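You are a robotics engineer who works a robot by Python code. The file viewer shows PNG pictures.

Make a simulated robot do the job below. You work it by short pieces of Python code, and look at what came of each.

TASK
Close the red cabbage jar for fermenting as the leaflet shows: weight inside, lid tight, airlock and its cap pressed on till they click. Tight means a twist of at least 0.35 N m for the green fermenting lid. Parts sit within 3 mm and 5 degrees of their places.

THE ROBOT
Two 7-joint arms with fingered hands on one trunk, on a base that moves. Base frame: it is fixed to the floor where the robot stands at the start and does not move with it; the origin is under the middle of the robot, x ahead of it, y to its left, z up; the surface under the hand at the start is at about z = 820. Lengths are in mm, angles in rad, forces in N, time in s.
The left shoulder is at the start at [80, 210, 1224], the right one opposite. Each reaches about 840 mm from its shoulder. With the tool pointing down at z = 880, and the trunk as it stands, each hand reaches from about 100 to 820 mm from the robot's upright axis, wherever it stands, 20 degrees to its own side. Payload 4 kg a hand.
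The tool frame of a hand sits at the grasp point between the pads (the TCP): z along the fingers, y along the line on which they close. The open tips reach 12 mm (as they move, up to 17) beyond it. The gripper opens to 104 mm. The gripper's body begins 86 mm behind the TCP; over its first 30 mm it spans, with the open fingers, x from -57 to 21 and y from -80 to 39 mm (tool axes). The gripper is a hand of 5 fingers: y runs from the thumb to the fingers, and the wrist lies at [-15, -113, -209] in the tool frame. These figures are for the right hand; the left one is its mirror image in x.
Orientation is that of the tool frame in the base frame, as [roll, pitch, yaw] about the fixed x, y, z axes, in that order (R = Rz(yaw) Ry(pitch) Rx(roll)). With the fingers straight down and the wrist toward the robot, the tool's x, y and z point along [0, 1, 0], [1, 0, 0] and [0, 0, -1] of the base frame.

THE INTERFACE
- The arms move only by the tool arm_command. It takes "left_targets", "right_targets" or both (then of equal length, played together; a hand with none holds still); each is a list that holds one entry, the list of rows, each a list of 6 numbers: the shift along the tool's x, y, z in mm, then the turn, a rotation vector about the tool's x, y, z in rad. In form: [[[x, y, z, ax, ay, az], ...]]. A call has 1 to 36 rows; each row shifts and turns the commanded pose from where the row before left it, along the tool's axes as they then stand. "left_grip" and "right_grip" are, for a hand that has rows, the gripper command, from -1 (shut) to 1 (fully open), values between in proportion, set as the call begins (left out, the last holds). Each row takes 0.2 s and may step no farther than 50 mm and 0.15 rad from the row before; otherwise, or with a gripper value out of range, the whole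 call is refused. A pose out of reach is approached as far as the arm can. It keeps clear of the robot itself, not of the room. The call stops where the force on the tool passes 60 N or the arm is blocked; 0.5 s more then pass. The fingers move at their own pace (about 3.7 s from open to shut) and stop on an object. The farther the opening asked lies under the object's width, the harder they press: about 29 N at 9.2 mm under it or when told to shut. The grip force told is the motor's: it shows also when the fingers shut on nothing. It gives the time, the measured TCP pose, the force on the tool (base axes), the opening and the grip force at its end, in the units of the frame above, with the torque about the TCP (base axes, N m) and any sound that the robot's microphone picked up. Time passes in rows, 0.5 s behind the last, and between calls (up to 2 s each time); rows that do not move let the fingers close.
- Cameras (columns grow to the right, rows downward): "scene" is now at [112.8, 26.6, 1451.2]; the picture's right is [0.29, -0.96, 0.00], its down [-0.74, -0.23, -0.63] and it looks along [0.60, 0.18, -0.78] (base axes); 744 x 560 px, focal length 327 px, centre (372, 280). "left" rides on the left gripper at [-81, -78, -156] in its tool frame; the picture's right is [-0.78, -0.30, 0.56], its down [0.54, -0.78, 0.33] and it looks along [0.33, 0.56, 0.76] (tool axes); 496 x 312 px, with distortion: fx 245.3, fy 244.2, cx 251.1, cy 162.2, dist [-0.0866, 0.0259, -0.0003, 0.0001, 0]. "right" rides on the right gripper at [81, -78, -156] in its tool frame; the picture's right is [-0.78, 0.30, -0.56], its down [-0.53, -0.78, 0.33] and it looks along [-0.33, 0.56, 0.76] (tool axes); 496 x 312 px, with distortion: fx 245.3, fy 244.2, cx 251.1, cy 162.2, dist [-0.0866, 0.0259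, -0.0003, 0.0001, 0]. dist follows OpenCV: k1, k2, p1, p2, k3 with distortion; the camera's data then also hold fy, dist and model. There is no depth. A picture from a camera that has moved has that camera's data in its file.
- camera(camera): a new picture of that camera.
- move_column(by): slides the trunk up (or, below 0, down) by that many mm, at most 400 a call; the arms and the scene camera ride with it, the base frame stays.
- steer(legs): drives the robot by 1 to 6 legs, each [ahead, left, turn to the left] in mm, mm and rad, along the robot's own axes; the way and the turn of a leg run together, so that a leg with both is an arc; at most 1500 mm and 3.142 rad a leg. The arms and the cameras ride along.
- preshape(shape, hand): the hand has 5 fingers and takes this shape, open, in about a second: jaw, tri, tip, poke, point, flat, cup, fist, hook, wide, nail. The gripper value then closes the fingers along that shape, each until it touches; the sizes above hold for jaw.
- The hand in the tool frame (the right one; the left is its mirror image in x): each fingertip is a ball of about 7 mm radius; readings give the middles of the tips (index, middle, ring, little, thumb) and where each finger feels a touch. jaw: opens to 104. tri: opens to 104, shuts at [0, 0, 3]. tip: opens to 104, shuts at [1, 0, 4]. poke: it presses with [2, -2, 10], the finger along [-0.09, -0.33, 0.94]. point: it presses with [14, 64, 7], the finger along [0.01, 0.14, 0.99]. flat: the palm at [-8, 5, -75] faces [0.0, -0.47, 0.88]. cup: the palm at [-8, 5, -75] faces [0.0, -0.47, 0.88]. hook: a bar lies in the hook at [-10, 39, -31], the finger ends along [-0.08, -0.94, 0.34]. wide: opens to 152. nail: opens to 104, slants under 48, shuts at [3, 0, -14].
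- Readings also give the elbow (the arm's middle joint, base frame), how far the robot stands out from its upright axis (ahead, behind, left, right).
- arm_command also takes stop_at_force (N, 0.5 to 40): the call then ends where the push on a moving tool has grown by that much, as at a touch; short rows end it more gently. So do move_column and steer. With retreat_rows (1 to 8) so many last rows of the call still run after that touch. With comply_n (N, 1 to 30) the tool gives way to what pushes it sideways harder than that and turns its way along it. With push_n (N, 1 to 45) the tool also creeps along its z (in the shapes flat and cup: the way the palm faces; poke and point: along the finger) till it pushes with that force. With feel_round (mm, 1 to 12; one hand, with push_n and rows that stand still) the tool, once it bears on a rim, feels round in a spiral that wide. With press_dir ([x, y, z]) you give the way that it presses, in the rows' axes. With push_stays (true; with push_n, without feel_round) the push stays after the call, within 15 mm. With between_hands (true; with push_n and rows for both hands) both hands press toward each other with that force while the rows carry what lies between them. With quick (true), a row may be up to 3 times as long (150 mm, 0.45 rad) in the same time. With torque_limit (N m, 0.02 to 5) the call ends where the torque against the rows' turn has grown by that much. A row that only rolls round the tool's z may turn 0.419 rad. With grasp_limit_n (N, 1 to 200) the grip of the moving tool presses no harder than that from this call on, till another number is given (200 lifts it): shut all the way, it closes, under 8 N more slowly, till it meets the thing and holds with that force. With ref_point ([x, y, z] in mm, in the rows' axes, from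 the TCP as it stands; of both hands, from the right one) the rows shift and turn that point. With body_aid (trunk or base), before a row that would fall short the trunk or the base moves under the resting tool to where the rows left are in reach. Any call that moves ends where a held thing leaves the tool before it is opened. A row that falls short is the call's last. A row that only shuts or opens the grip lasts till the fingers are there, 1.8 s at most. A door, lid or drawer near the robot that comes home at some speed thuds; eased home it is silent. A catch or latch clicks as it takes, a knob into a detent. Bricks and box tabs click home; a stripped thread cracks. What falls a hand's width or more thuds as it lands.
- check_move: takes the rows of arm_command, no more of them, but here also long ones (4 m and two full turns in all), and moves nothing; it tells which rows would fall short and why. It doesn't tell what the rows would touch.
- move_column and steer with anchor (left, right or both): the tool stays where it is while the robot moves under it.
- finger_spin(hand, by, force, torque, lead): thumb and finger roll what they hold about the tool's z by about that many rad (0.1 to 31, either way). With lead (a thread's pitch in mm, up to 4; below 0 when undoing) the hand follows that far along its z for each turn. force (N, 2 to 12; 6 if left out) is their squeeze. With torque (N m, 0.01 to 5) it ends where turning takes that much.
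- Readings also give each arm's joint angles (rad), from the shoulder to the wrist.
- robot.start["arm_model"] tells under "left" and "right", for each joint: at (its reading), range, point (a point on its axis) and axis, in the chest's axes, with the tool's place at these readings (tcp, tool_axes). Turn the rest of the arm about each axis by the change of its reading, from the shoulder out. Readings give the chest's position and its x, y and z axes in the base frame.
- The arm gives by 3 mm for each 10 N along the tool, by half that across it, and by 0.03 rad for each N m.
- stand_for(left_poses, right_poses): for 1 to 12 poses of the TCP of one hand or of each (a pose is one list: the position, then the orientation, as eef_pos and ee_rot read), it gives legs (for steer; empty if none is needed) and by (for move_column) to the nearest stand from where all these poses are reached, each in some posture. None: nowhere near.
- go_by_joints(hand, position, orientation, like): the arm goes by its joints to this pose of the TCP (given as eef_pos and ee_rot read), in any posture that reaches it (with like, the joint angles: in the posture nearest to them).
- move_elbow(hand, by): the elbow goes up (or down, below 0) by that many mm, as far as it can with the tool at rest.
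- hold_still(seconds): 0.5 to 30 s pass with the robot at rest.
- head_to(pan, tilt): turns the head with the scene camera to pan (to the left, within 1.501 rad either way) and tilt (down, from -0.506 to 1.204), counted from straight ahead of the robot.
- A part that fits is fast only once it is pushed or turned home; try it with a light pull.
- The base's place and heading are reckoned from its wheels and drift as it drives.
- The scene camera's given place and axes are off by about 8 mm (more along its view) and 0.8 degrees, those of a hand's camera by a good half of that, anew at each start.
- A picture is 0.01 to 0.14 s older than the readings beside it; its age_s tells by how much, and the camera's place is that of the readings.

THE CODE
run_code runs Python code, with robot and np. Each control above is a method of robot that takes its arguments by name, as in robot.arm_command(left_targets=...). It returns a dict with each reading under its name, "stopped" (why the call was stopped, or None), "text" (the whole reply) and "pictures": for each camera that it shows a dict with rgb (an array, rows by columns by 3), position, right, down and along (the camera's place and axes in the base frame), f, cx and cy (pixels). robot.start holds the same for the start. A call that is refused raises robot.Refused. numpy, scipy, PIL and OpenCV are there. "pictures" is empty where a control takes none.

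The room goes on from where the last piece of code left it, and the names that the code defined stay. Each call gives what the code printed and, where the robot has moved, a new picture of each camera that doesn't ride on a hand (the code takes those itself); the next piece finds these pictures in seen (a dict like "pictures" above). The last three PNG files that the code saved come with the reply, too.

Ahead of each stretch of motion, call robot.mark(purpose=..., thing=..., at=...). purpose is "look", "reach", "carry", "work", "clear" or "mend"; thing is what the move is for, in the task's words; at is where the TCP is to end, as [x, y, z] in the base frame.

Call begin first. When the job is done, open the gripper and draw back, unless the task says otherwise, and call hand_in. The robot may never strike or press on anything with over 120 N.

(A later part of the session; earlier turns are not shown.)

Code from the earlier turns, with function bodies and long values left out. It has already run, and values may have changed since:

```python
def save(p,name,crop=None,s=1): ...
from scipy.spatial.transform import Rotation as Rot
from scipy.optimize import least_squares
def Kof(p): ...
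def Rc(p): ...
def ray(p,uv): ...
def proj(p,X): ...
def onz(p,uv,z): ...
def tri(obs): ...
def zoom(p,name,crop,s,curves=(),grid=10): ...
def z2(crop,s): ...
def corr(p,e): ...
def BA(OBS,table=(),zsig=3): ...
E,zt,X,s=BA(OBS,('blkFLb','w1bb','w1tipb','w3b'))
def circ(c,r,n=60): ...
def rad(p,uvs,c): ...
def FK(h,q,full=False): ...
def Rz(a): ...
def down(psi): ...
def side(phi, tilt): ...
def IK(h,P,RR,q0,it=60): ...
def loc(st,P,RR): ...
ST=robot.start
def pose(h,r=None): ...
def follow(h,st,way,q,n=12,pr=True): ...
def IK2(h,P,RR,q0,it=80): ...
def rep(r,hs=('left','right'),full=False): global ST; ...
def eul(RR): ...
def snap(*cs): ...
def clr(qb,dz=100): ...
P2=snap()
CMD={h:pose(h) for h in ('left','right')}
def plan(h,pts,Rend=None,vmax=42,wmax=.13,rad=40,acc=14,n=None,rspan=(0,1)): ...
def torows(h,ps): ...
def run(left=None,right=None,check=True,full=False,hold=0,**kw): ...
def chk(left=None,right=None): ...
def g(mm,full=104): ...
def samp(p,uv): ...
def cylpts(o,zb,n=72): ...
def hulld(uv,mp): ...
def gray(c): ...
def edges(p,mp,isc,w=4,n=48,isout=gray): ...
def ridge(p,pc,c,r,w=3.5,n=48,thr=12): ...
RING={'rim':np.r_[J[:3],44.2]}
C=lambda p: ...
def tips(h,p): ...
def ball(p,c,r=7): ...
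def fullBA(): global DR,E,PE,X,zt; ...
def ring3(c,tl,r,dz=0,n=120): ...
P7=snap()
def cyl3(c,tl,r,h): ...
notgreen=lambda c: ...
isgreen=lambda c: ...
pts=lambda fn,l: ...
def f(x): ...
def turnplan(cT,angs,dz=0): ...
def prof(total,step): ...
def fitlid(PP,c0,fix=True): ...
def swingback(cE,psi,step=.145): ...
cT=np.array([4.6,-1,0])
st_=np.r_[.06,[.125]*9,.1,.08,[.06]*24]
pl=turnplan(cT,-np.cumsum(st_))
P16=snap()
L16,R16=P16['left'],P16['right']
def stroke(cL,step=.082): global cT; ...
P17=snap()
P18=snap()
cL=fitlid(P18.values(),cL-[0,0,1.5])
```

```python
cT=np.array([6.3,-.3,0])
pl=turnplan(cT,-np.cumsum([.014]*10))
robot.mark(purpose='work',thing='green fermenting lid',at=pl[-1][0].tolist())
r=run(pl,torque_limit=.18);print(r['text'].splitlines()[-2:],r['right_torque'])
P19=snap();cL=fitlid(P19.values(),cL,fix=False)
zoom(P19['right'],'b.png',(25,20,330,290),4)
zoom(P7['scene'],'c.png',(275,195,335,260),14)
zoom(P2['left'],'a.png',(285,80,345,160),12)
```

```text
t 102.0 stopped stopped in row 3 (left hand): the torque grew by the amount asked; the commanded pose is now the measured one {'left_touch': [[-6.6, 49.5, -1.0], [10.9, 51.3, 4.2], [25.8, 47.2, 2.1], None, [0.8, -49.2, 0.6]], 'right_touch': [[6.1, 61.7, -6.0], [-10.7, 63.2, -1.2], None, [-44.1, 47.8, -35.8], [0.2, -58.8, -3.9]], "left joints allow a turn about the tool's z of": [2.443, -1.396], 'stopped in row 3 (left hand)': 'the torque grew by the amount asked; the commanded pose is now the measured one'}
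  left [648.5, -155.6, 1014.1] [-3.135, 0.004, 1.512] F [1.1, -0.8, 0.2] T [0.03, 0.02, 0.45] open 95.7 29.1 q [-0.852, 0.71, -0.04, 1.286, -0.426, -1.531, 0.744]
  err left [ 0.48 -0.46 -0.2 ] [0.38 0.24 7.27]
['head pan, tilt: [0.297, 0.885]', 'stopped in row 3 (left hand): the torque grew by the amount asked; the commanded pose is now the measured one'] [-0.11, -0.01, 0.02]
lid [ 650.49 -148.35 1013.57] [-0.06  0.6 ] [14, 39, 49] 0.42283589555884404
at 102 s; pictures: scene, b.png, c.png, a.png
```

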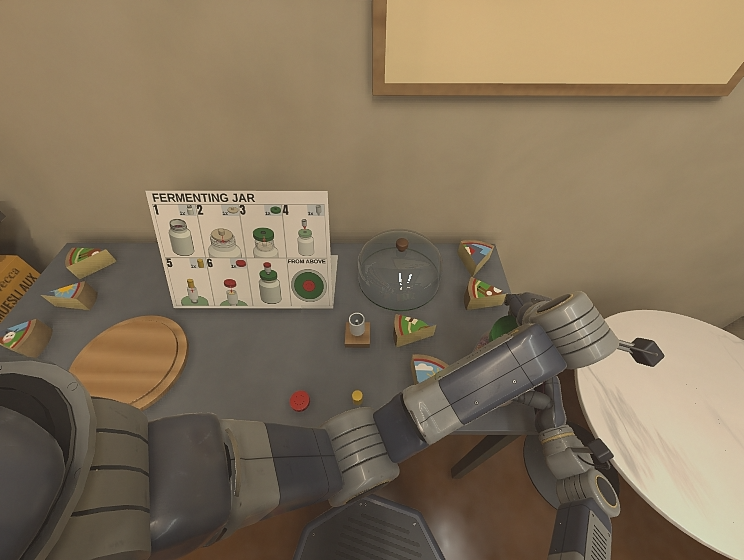

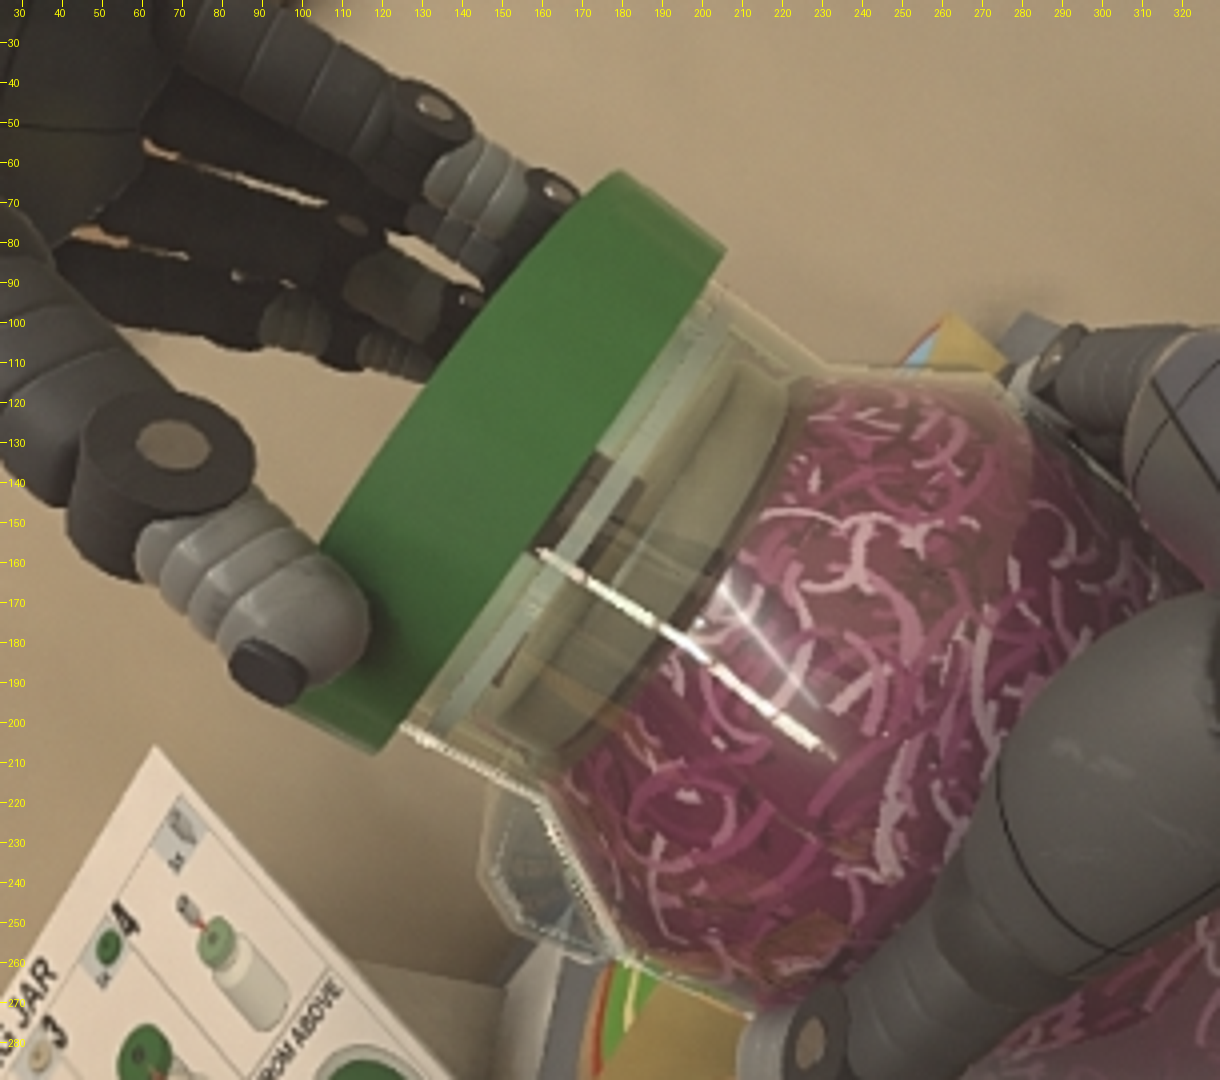

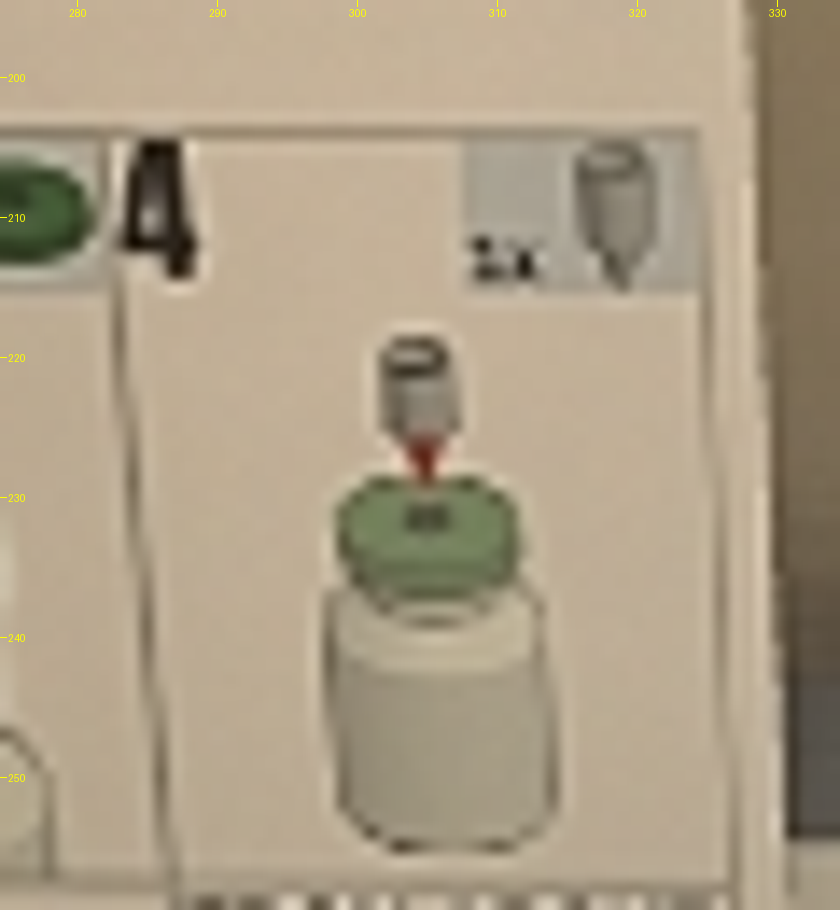

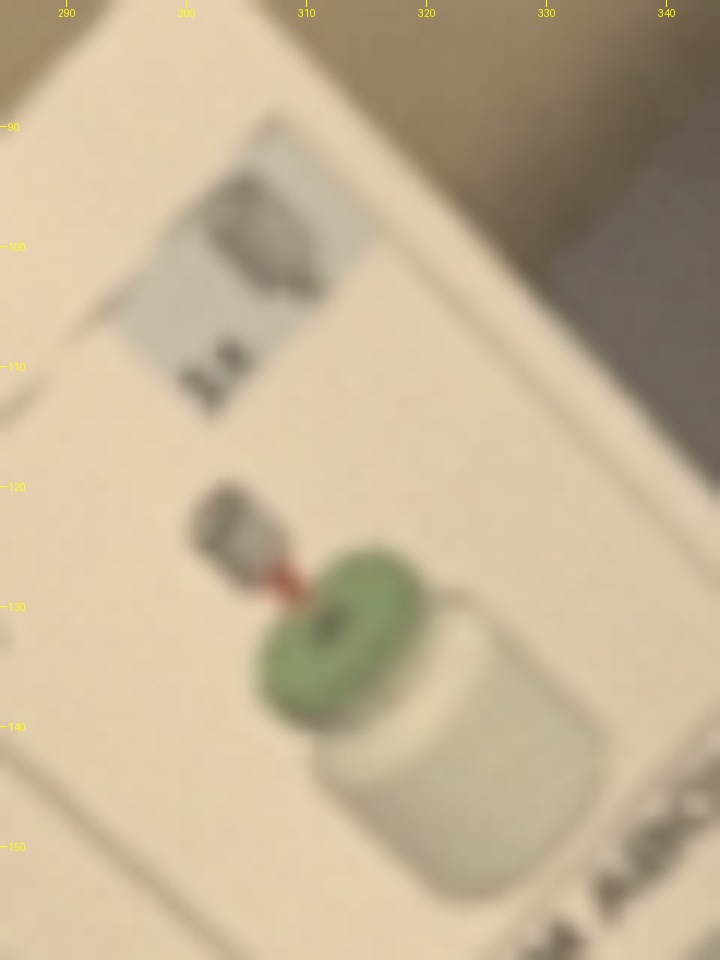

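```python
P,RR=CMD['left']
robot.mark(purpose='clear',thing='green fermenting lid',at=(P+[0,0,50]).tolist())
run([],left_grip=g(116,152),hold=1)
assert ST['left_opening']>108
CMD['left']=pose('left');P,RR=CMD['left']
Ra=down(-15);A=np.array([668.8,176.3])
robot.mark(purpose='reach',thing='airlock',at=[A[0],A[1],882])
run(plan('left',[P+[0,0,55],[A[0],A[1]-20,1040],np.r_[A,935]],Ra,rad=45,acc=10,rspan=(.1,.95)))
rep(robot.preshape(shape='tri',hand='left'),('left',));print(ST['left_fingertips'])
P20=snap();L20=P20['left']
zoom(L20,'a.png',(180,110,380,312),5,[proj(C(L20),circ(RING['air'][:3],18.2)),proj(C(L20),circ(X['tube'],3.5,16)),proj(C(L20),circ(np.r_[A,854],18.2))])
cL=fitlid([P20['scene'],P20['right']],cL)
```

```text
t 103.5 stopped None {'left_mean force': [0.39, -0.11, 0.17], 'right_mean force': [1.08, -0.22, -0.18], 'right_touch': [[5.0, 62.2, -5.2], [-10.4, 62.9, -0.8], None, [-44.3, 48.0, -35.0], [0.7, -58.5, -3.3]], "left joints allow a turn about the tool's z of": [2.443, -1.396]}
  left [648.4, -155.4, 1014.2] [-3.136, 0.008, 1.497] F [0.2, 0.0, 0.5] T [0.02, -0.02, 0.0] open 113.2 0.1 q [-0.848, 0.705, -0.04, 1.293, -0.419, -1.525, 0.73]
  err left [-0.1  0.2  0.1] [-0.23 -0.04 -0.86]
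t 107.5 stopped None {'right_touch': [[4.6, 62.6, -6.1], [-11.0, 64.6, -0.7], None, [-42.5, 55.8, -26.6], [-0.5, -58.3, -4.7]], "left joints allow a turn about the tool's z of": [3.142, -3.491]}
  left [670.2, 175.7, 934.8] [-3.141, -0.003, 1.311] F [0.3, -0.2, -0.8] T [0.02, -0.03, -0.02] open 113.2 0.0 q [-0.201, 0.192, 0.262, 1.726, 0.155, -1.295, -0.33]
  err left [ 1.4 -0.6 -0.2] [ 0.17 -0.01  0.11]
t 108.4 stopped None {'right_touch': [[6.5, 62.8, -7.4], [-11.8, 63.5, -1.0], None, [-43.6, 55.5, -26.2], [-0.5, -58.6, -4.8]]}
  left [670.4, 175.7, 935.0] [-3.141, -0.003, 1.311] F [-0.3, 0.5, 0.5] T [0.0, -0.03, -0.02] open 95.2 0.0 q [-0.201, 0.192, 0.262, 1.726, 0.155, -1.295, -0.33]
[[-8.6, 58.9, 3.1], [8.6, 58.9, 2.7], [24.9, -8.3, -51.2], [36.7, -9.4, -56.3], [0.2, -58.3, 0.4]]
lid [ 649.4  -148.34 1014.8 ] [-0.  0.] [55, 64] 0.3618865103402243
at 109 s; pictures: scene, a.png
```

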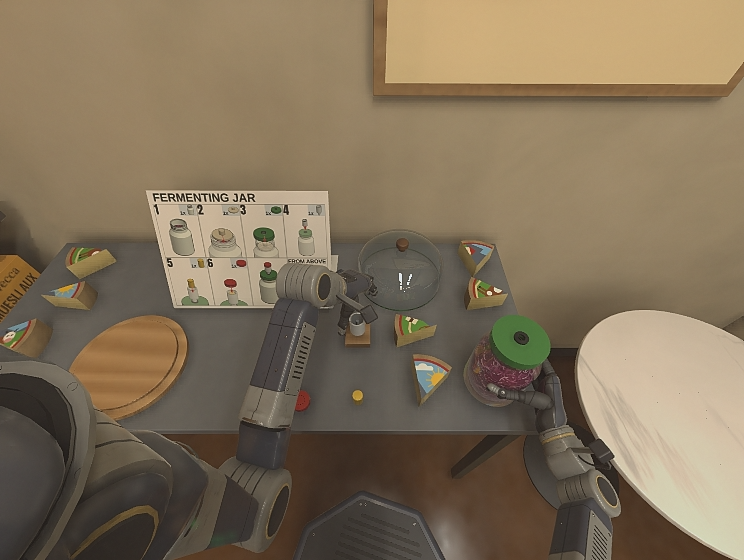

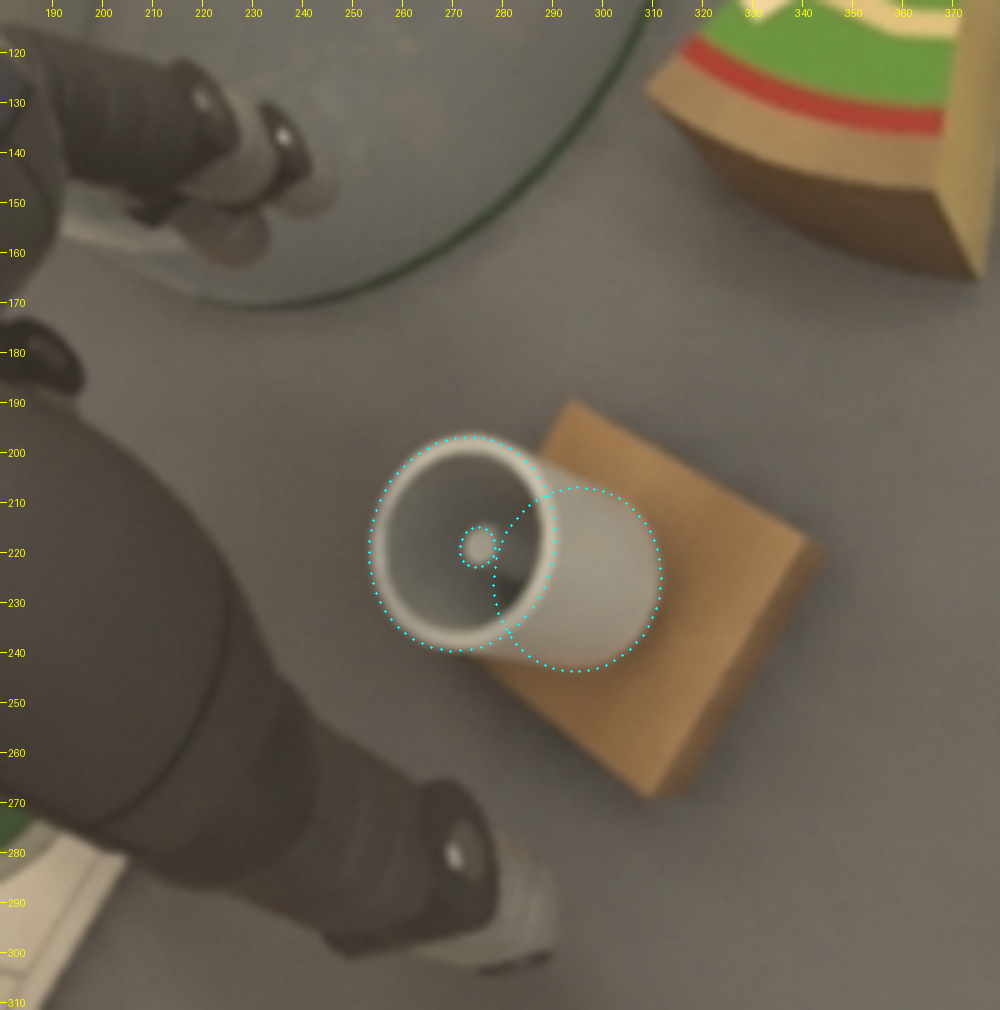

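```python
CMD['left']=(np.array([669.9,175.9,935.]),CMD['left'][1])
tg=np.array([669,176.3,883])-Ra@[0,.5,0]
run(plan('left',[tg+[0,0,25],tg],Ra,vmax=10,acc=5,rad=10),left_grip=g(56))
run([],left_grip=-1,hold=1)
print(ST['left_fingertips'])
P21=snap('left');L21=P21['left']
zoom(L21,'a.png',(170,120,350,290),6,[proj(C(L21),circ(RING['air'][:3],18.2)),proj(C(L21),circ(X['tube'],3.5,16)),proj(C(L21),circ(np.r_[A,854],18.2))])
```

```text
t 112.5 stopped None {'right_touch': [[6.1, 62.4, -7.3], [-11.4, 64.3, -1.6], None, [-44.3, 53.3, -27.6], [-0.5, -57.5, -4.9]], "left joints allow a turn about the tool's z of": [2.967, -3.316]}
  left [669.9, 175.9, 881.4] [-3.141, -0.003, 1.309] F [0.6, -0.2, -0.2] T [0.0, -0.01, -0.01] open 55.3 0.0 q [-0.201, 0.131, 0.258, 1.604, 0.18, -1.117, -0.356]
  err left [ 1.38 -0.53 -1.6 ] [ 0.17 -0.01  0.  ]
t 114.4 stopped None {'left_mean force': [-0.29, 0.19, -0.08], 'left_touch': [[-7.8, 16.3, 3.8], [6.9, 16.2, 3.4], None, None, [-0.4, -17.8, 3.0]], 'right_mean force': [-0.9, -1.41, -0.13], 'right_touch': [[5.9, 62.8, -7.0], [-10.9, 64.2, -0.5], None, [-44.1, 47.9, -33.9], [-0.1, -58.1, -4.3]], "left joints allow a turn about the tool's z of": [2.967, -3.316]}
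  left [669.8, 176.3, 881.4] [-3.141, -0.003, 1.311] F [0.2, 0.2, 0.2] T [-0.03, 0.0, -0.01] open 24.0 20.5 q [-0.201, 0.131, 0.258, 1.604, 0.18, -1.119, -0.356]
  err left [ 0.73  0.08 -0.96] [ 0.1  -0.01  0.11]
[[-9.1, 19.6, 4.6], [9.0, 19.9, 2.8], [24.7, -6.8, -59.8], [36.0, -7.9, -66.0], [-0.1, -22.0, 2.9]]
at 114 s; pictures: scene, a.png
```

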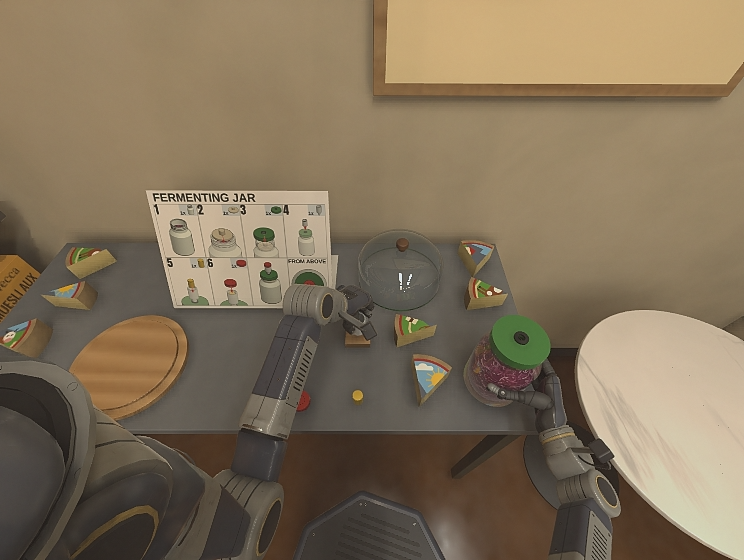

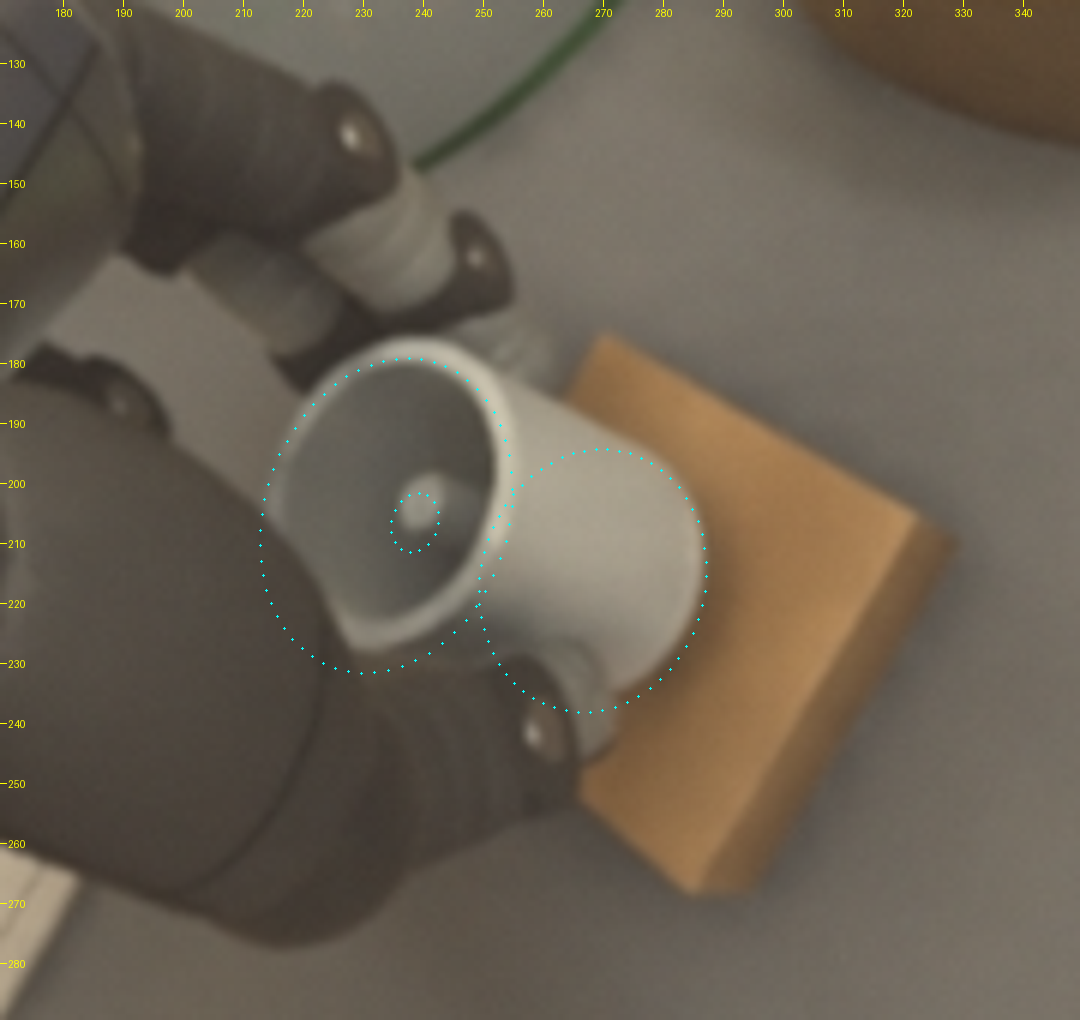

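```python
P,RR=CMD['left'];Rj=down(-50)
tg=np.r_[649.8,-148.4,1087]
pre=[(P+[0,0,z],RR) for z in (3,9,18,30)]
CMD['left']=pre[-1]
pl=plan('left',[P+[0,0,120],[660,40,1120],[tg[0],tg[1],1120],tg],Rj,vmax=36,rad=60,acc=12,rspan=(.05,.9))
CMD['left']=(P,RR)
robot.mark(purpose='carry',thing='airlock',at=[tg[0],tg[1],1060])
run(pre+pl,hold=1)
P22=snap();L22,R22=P22['left'],P22['right']
zoom(L22,'a.png',(190,140,360,300),6);zoom(R22,'b.png',(20,20,230,220),5)
```

```text
t 119.6 stopped None {'left_touch': [[-7.7, 16.0, 4.0], [7.9, 14.0, 5.1], None, None, [-1.9, -17.5, 3.5]], 'right_touch': [[6.1, 61.5, -5.9], [-10.8, 63.2, -0.9], None, [-44.1, 48.4, -33.3], [-0.3, -59.3, -5.3]], "left joints allow a turn about the tool's z of": [1.745, -2.269]}
  left [649.3, -149.4, 1087.5] [3.141, 0.002, 0.695] F [-0.1, -0.4, 0.0] T [-0.02, 0.0, -0.01] open 24.0 20.2 q [-0.642, 0.791, -0.03, 1.443, 0.143, -1.595, -0.154]
  err left [-0.5 -1.   0.5] [-0.1   0.07 -0.18]
at 120 s; pictures: scene, a.png, b.png
```

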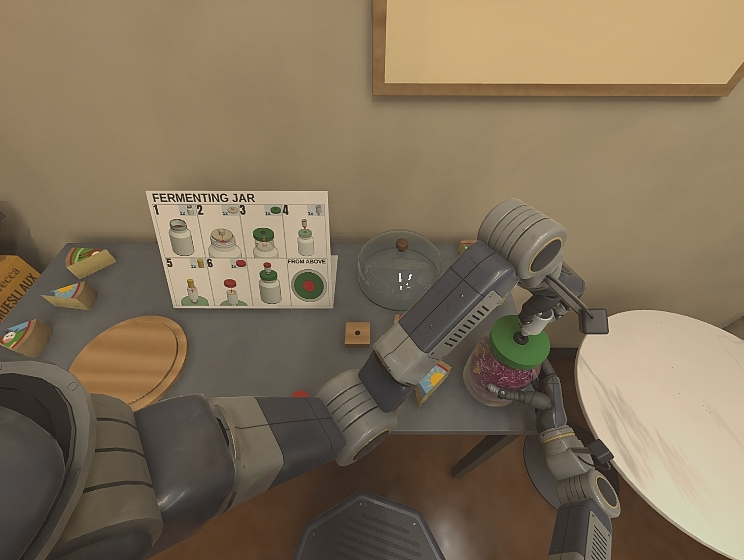

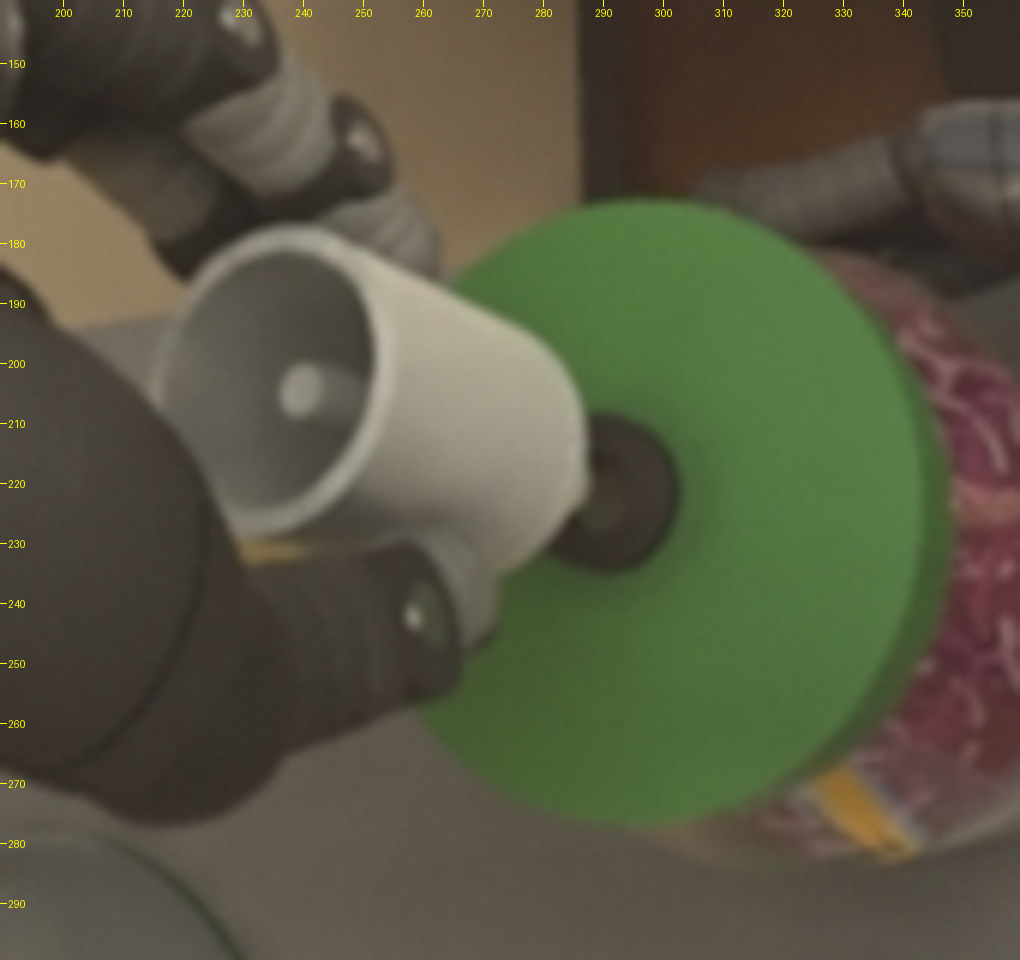

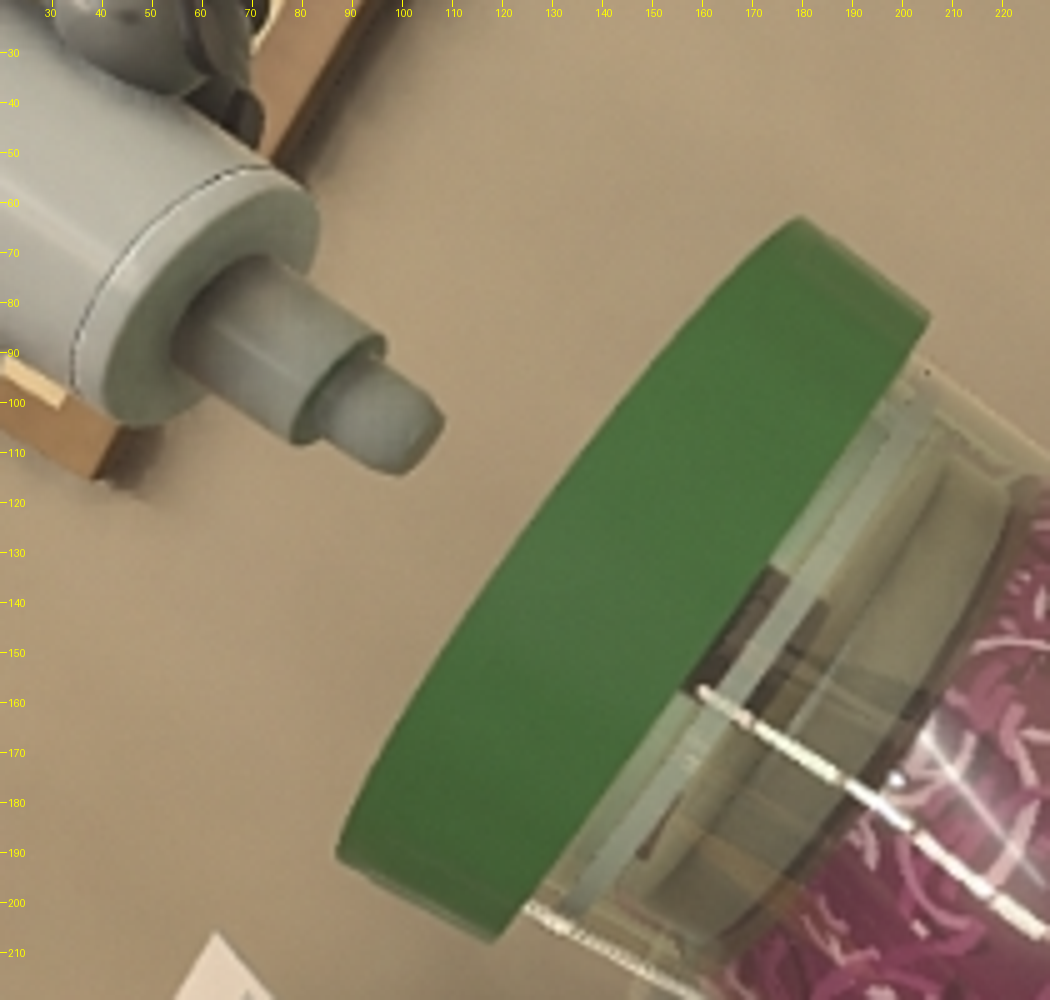

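```python
aB=z2((190,140),6);bB=z2((20,20),5);cl,cr=C(L22),C(R22)
tL=pts(aB,[(290,225),(345,240),(385,300),(395,370),(375,450),(325,510),(260,536),(152,385),(175,305),(225,248)])
sL=pts(aB,[(440,283),(500,315),(555,355),(585,420),(555,530),(520,565)])
sR=pts(bB,[(215,125),(260,152),(30,370),(70,393)])
bR=pts(bB,[(305,187),(319,225),(310,270),(135,426),(103,395),(125,325),(180,250),(245,198)])
def f(x):
    c,tl=x[:3],x[3:5];ax=lambda d:ring3(c,tl,0,-d)[0];r=x[5];h=x[6]
    return np.r_[hulld(tL,proj(cl,ring3(c,tl,r))),hulld(sL,proj(cl,cyl3(c,tl,r,h))),hulld(sR,proj(cr,cyl3(c,tl,r,h))),hulld(bR,proj(cr,ring3(c,tl,r,-h))),
      proj(cl,ax(6.8))[0]-aB(301,391),proj(cr,ax(x[7]))[0]-bB(338,390),proj(cr,ax(x[8]))[0]-bB(424,447),(h-46.5)]
s=least_squares(f,[650,-149,1106,0,0,18.2,46.5,62,72],x_scale='jac');AL=s.x;print(AL,np.degrees(AL[3:5]),s.fun.std())
tip=ring3(AL[:3],AL[3:5],0,-AL[8])[0];print('tip',tip)
cL=fitlid([L22,R22],cL)
print('grommet',onz(cl,aB(607,492),cL[2]+2.5))
S22=P22['scene'];cs=C(S22)
zoom(S22,'c.png',(485,290,565,375),11,[proj(cs,cyl3(AL[:3],AL[3:5],18.2,46.5))[::4],proj(cs,ring3(AL[:3],AL[3:5],5,-AL[8]))[::8],proj(cs,circ(cL,50.7)),proj(cs,circ(cL+[0,0,2.5],13,30))])
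```

```text
[ 648.08 -148.72 1108.6     0.01    0.01   17.9    46.3    62.01   73.75] [0.81 0.3 ] 0.3732539144318273
tip [ 647.69 -147.68 1034.86]
lid [ 650.18 -148.06 1013.27] [-0.  0.] [44, 64] 0.27942492545817005
grommet [ 649.64 -148.47 1015.77]
at 120 s; pictures: c.png
```

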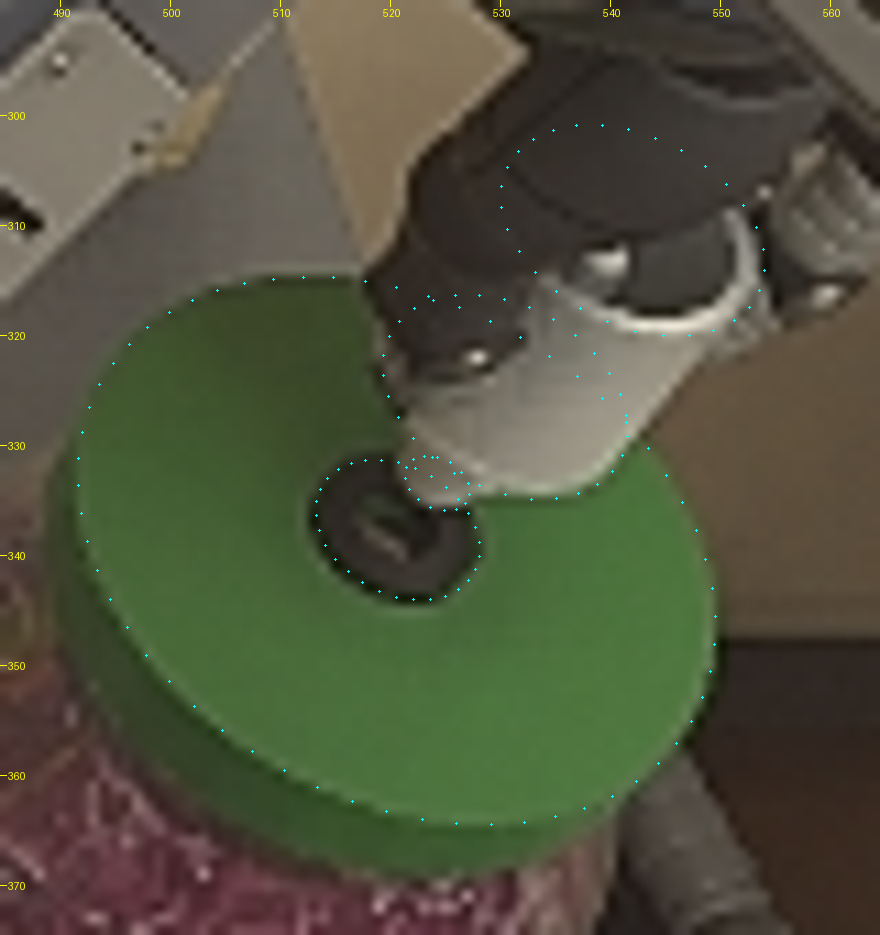

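```python
Pm,Rm_=pose('left');tT=Rm_.T@(tip-Pm);aT=Rm_.T@(AL[:3]-Pm)
P,RR=CMD['left'];c=P+RR@tT;pl=[]
for t,z in [(.4,3),(.8,7),(1,11),(1,15)]+[(1,z) for z in np.arange(17.5,33,2.5)]:
    r=Rot.from_rotvec(-t*np.r_[AL[3:5],0]).as_matrix()@RR
    pl.append((c+t*np.array([2.2,-.6,0])-[0,0,z]-r@tT,r))
run(pl,stop_at_force=5,full=True)
P23=snap('left','right');L23,R23=P23['left'],P23['right']
P,RR=pose('left');print('tip',P+RR@tT)
zoom(L23,'a.png',(190,140,360,300),6);zoom(R23,'b.png',(0,20,230,220),5,[proj(C(R23),[np.r_[cL[:2],z] for z in range(1000,1100,2)])])
```

```text
t: 122.6
left_eef_pos: [651.1, -148.5, 1059.2]
left_ee_rot: [3.126, 0.007, 0.698]
left_ft_force: [1.6, 0.7, -1.0]
left_torque: [0.03, 0.05, 0.07]
left_opening: 22.6
left_finger_force: 29.0
left_shape: tri
left_fingertips: [[-9.0, 19.0, 3.8], [8.3, 18.6, 3.9], [25.0, -4.0, -65.8], [36.9, -5.1, -69.7], [-0.2, -23.5, 3.1]]
left_touch: [[-7.5, 16.2, 3.8], [6.9, 15.9, 3.2], -, -, [-1.6, -17.4, 2.8]]
left_joint angles: [-0.637, 0.723, -0.028, 1.435, 0.154, -1.503, -0.168]
left_elbow: [395.2, 99.6, 1082.5]
right_eef_pos: [646.5, -153.1, 919.5]
right_ee_rot: [2.57, -1.552, 1.695]
right_ft_force: [0.0, -0.3, 0.3]
right_torque: [-0.15, -0.1, -0.02]
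right_opening: 124.5
right_finger_force: 15.8
right_shape: wide
right_fingertips: [[6.2, 68.1, -2.6], [-10.9, 68.8, -2.0], [-28.1, 73.0, -9.3], [-42.8, 62.5, -22.8], [-0.2, -63.9, -1.5]]
right_touch: [[6.3, 62.0, -7.3], [-10.7, 63.2, -0.6], -, [-43.9, 47.9, -34.3], [-0.3, -58.8, -4.4]]
right_joint angles: [0.806, -0.141, -0.332, 1.22, 1.848, -1.011, -0.595]
right_elbow: [206.1, -170.8, 1027.2]
left joints allow a turn about the tool's z of: [1.745, -2.269]
trunk travel left (down, up): [-698.0, 142.0]
robot x, y, heading: [176.7, -0.7, 0.005]
stands out: [546.0, 270.0, 299.0, 352.0]
chest position: [173.9, -0.8, 1324.1]
chest axes: [[1.0, 0.0009, -0.0023], [-0.0009, 1.0, 0.0008], [0.0023, -0.0008, 1.0]]
head pan, tilt: [0.297, 0.885]
heard: snap
stopped in row 11 (left hand): the force on the tool changed by as much as was asked; the commanded pose now lies on the row's line, as far along as the tool got
  err left [-0.42  0.16  4.47] [-0.09  0.01  0.07]
tip [ 649.79 -147.56 1006.53]
at 123 s; pictures: scene, a.png, b.png
```

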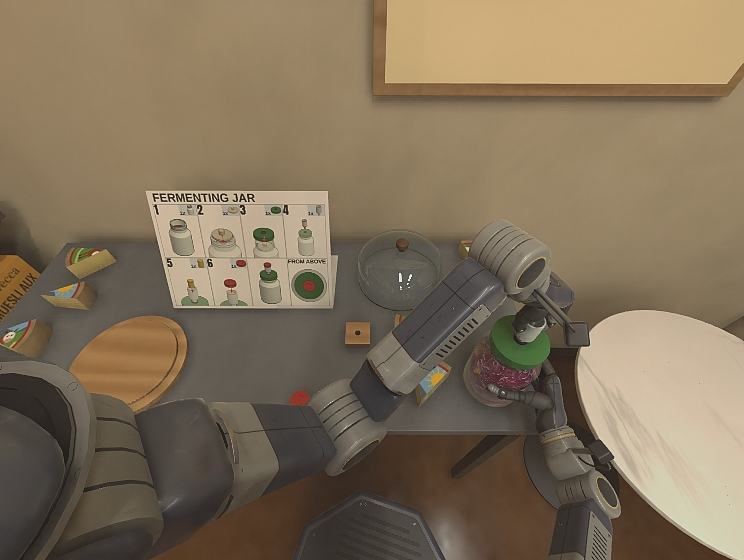

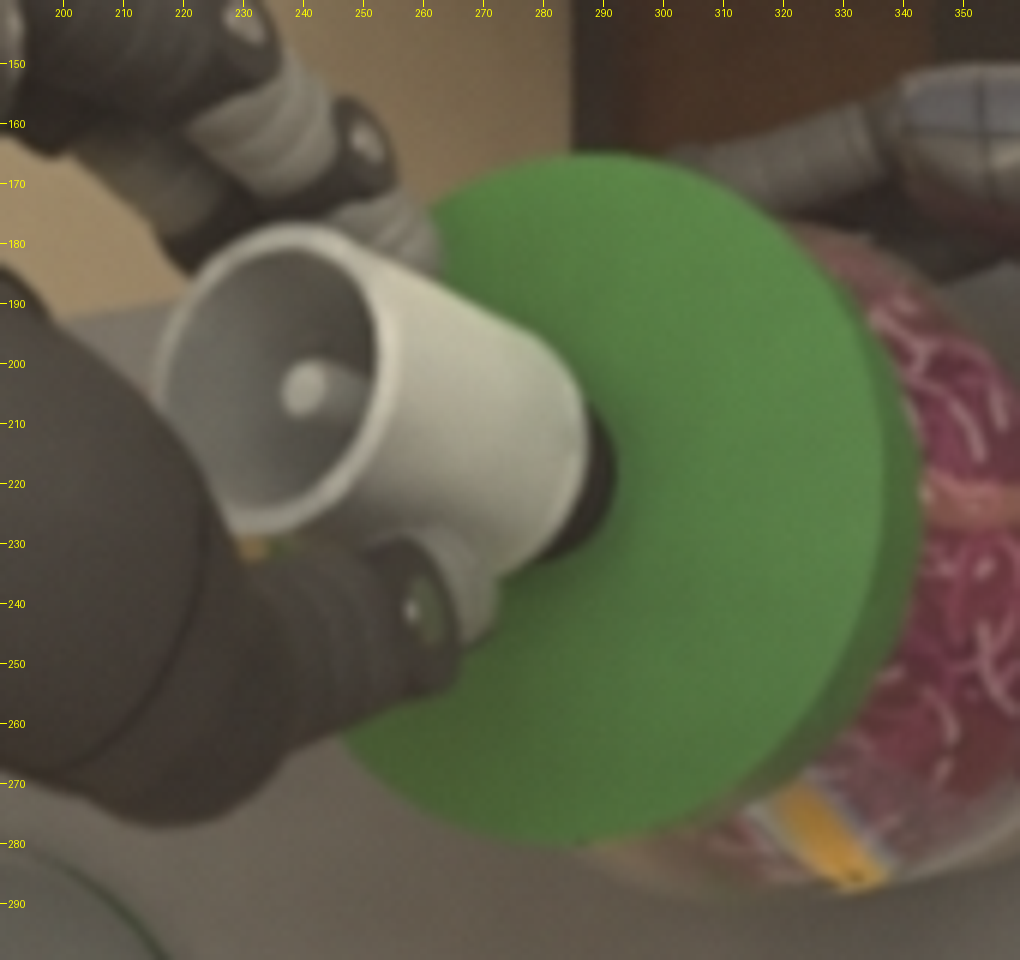

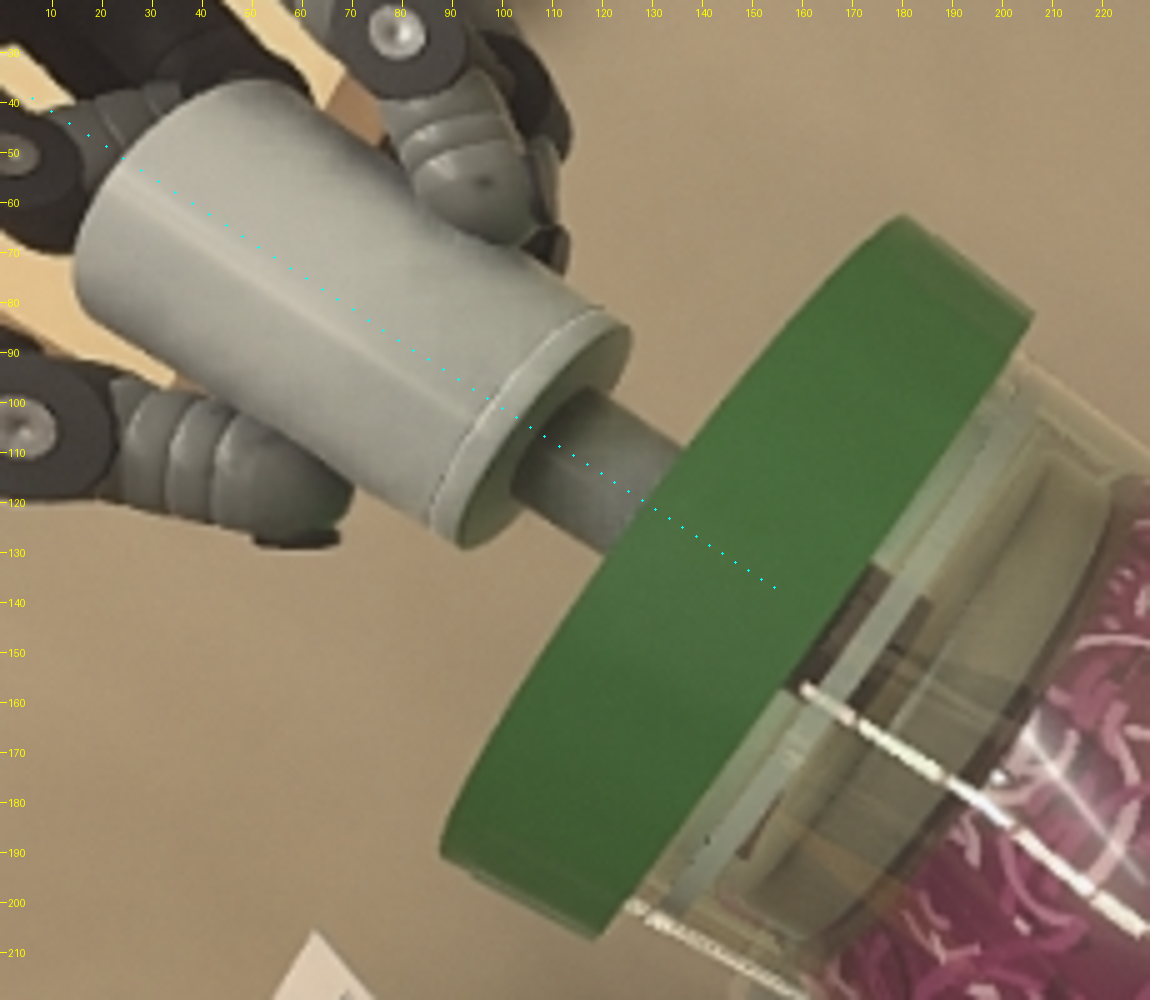

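```python
P,RR=CMD['left'];PA=P.copy()
robot.mark(purpose='work',thing='airlock',at=(P-[0,0,2]).tolist())
def rel(ds,**kw):
    P,RR=CMD['left'];return run([(P+np.array(d,float),RR) for d in ds],**kw)
rel([[0,0,-z] for z in (1.2,2.4,3.6,4.8)],hold=2)
P24=snap('right')
zoom(P24['right'],'b.png',(0,20,230,220),5)
```

```text
t 123.8 stopped None {'left_mean force': [0.7, -0.02, 6.16], 'left_touch': [[-8.0, 15.9, 3.7], [6.6, 15.1, 2.9], None, None, [-1.1, -18.5, 2.9]], 'right_mean force': [0.83, 0.18, 0.01], 'right_touch': [[5.8, 62.0, -7.1], [-11.2, 62.4, -0.9], None, [-43.9, 48.4, -34.4], [0.2, -58.9, -5.4]], "left joints allow a turn about the tool's z of": [1.745, -2.269]}
  left [651.6, -146.5, 1058.7] [3.118, 0.007, 0.699] F [1.1, 0.2, 6.8] T [0.01, 0.03, 0.07] open 22.6 29.1 q [-0.635, 0.716, -0.026, 1.438, 0.155, -1.496, -0.169]
  err left [0.5 2.  4.3] [-0.35 -0.29  0.06]
at 124 s; pictures: scene, b.png
```

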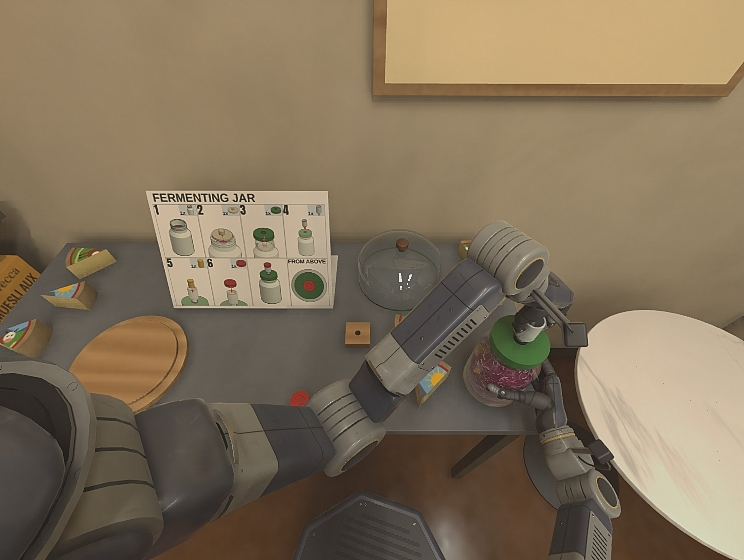

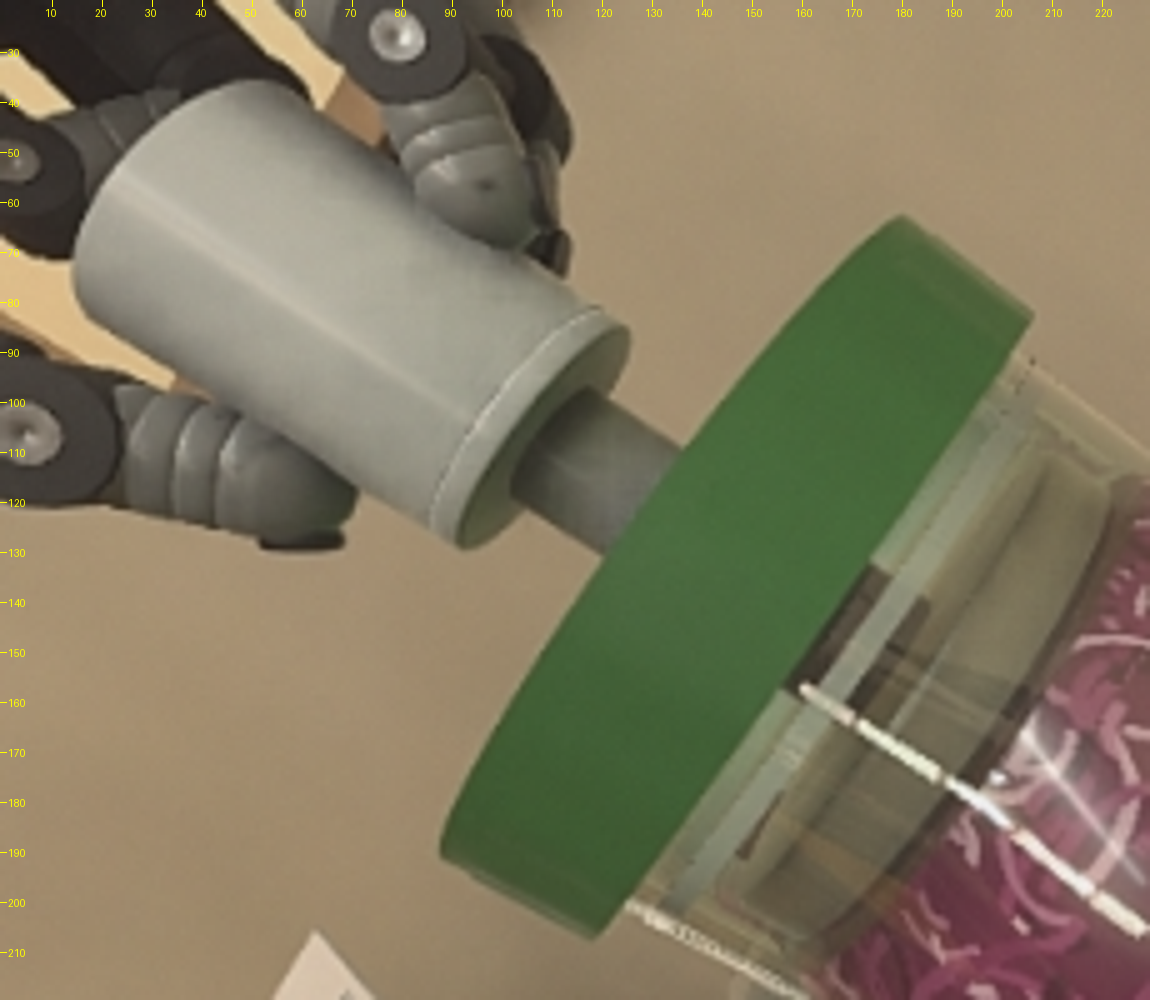

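```python
rel([[0,0,z] for z in (2.2,4.4,5.6,6.5)],hold=2)
P25=snap('right')
zoom(P25['right'],'b.png',(0,20,230,220),5)
```

```text
t 125.1 stopped None {'left_mean force': [0.98, -0.44, -2.18], 'left_touch': [[-8.1, 16.3, 4.6], [6.6, 15.4, 2.8], None, None, [-1.0, -18.1, 3.0]], 'right_mean force': [0.31, -0.55, 0.42], 'right_touch': [[6.0, 62.4, -6.6], [-11.5, 63.4, -2.7], None, [-43.4, 47.8, -33.7], [0.4, -59.7, -5.0]], "left joints allow a turn about the tool's z of": [1.745, -2.269]}
  left [651.8, -147.6, 1059.4] [3.125, 0.009, 0.699] F [1.1, 0.0, -2.3] T [-0.02, 0.0, 0.0] open 22.2 29.0 q [-0.635, 0.723, -0.028, 1.436, 0.154, -1.504, -0.168]
  err left [ 0.2 -1.1 -5.8] [ 0.23  0.35 -0.  ]
at 125 s; pictures: scene, b.png
```

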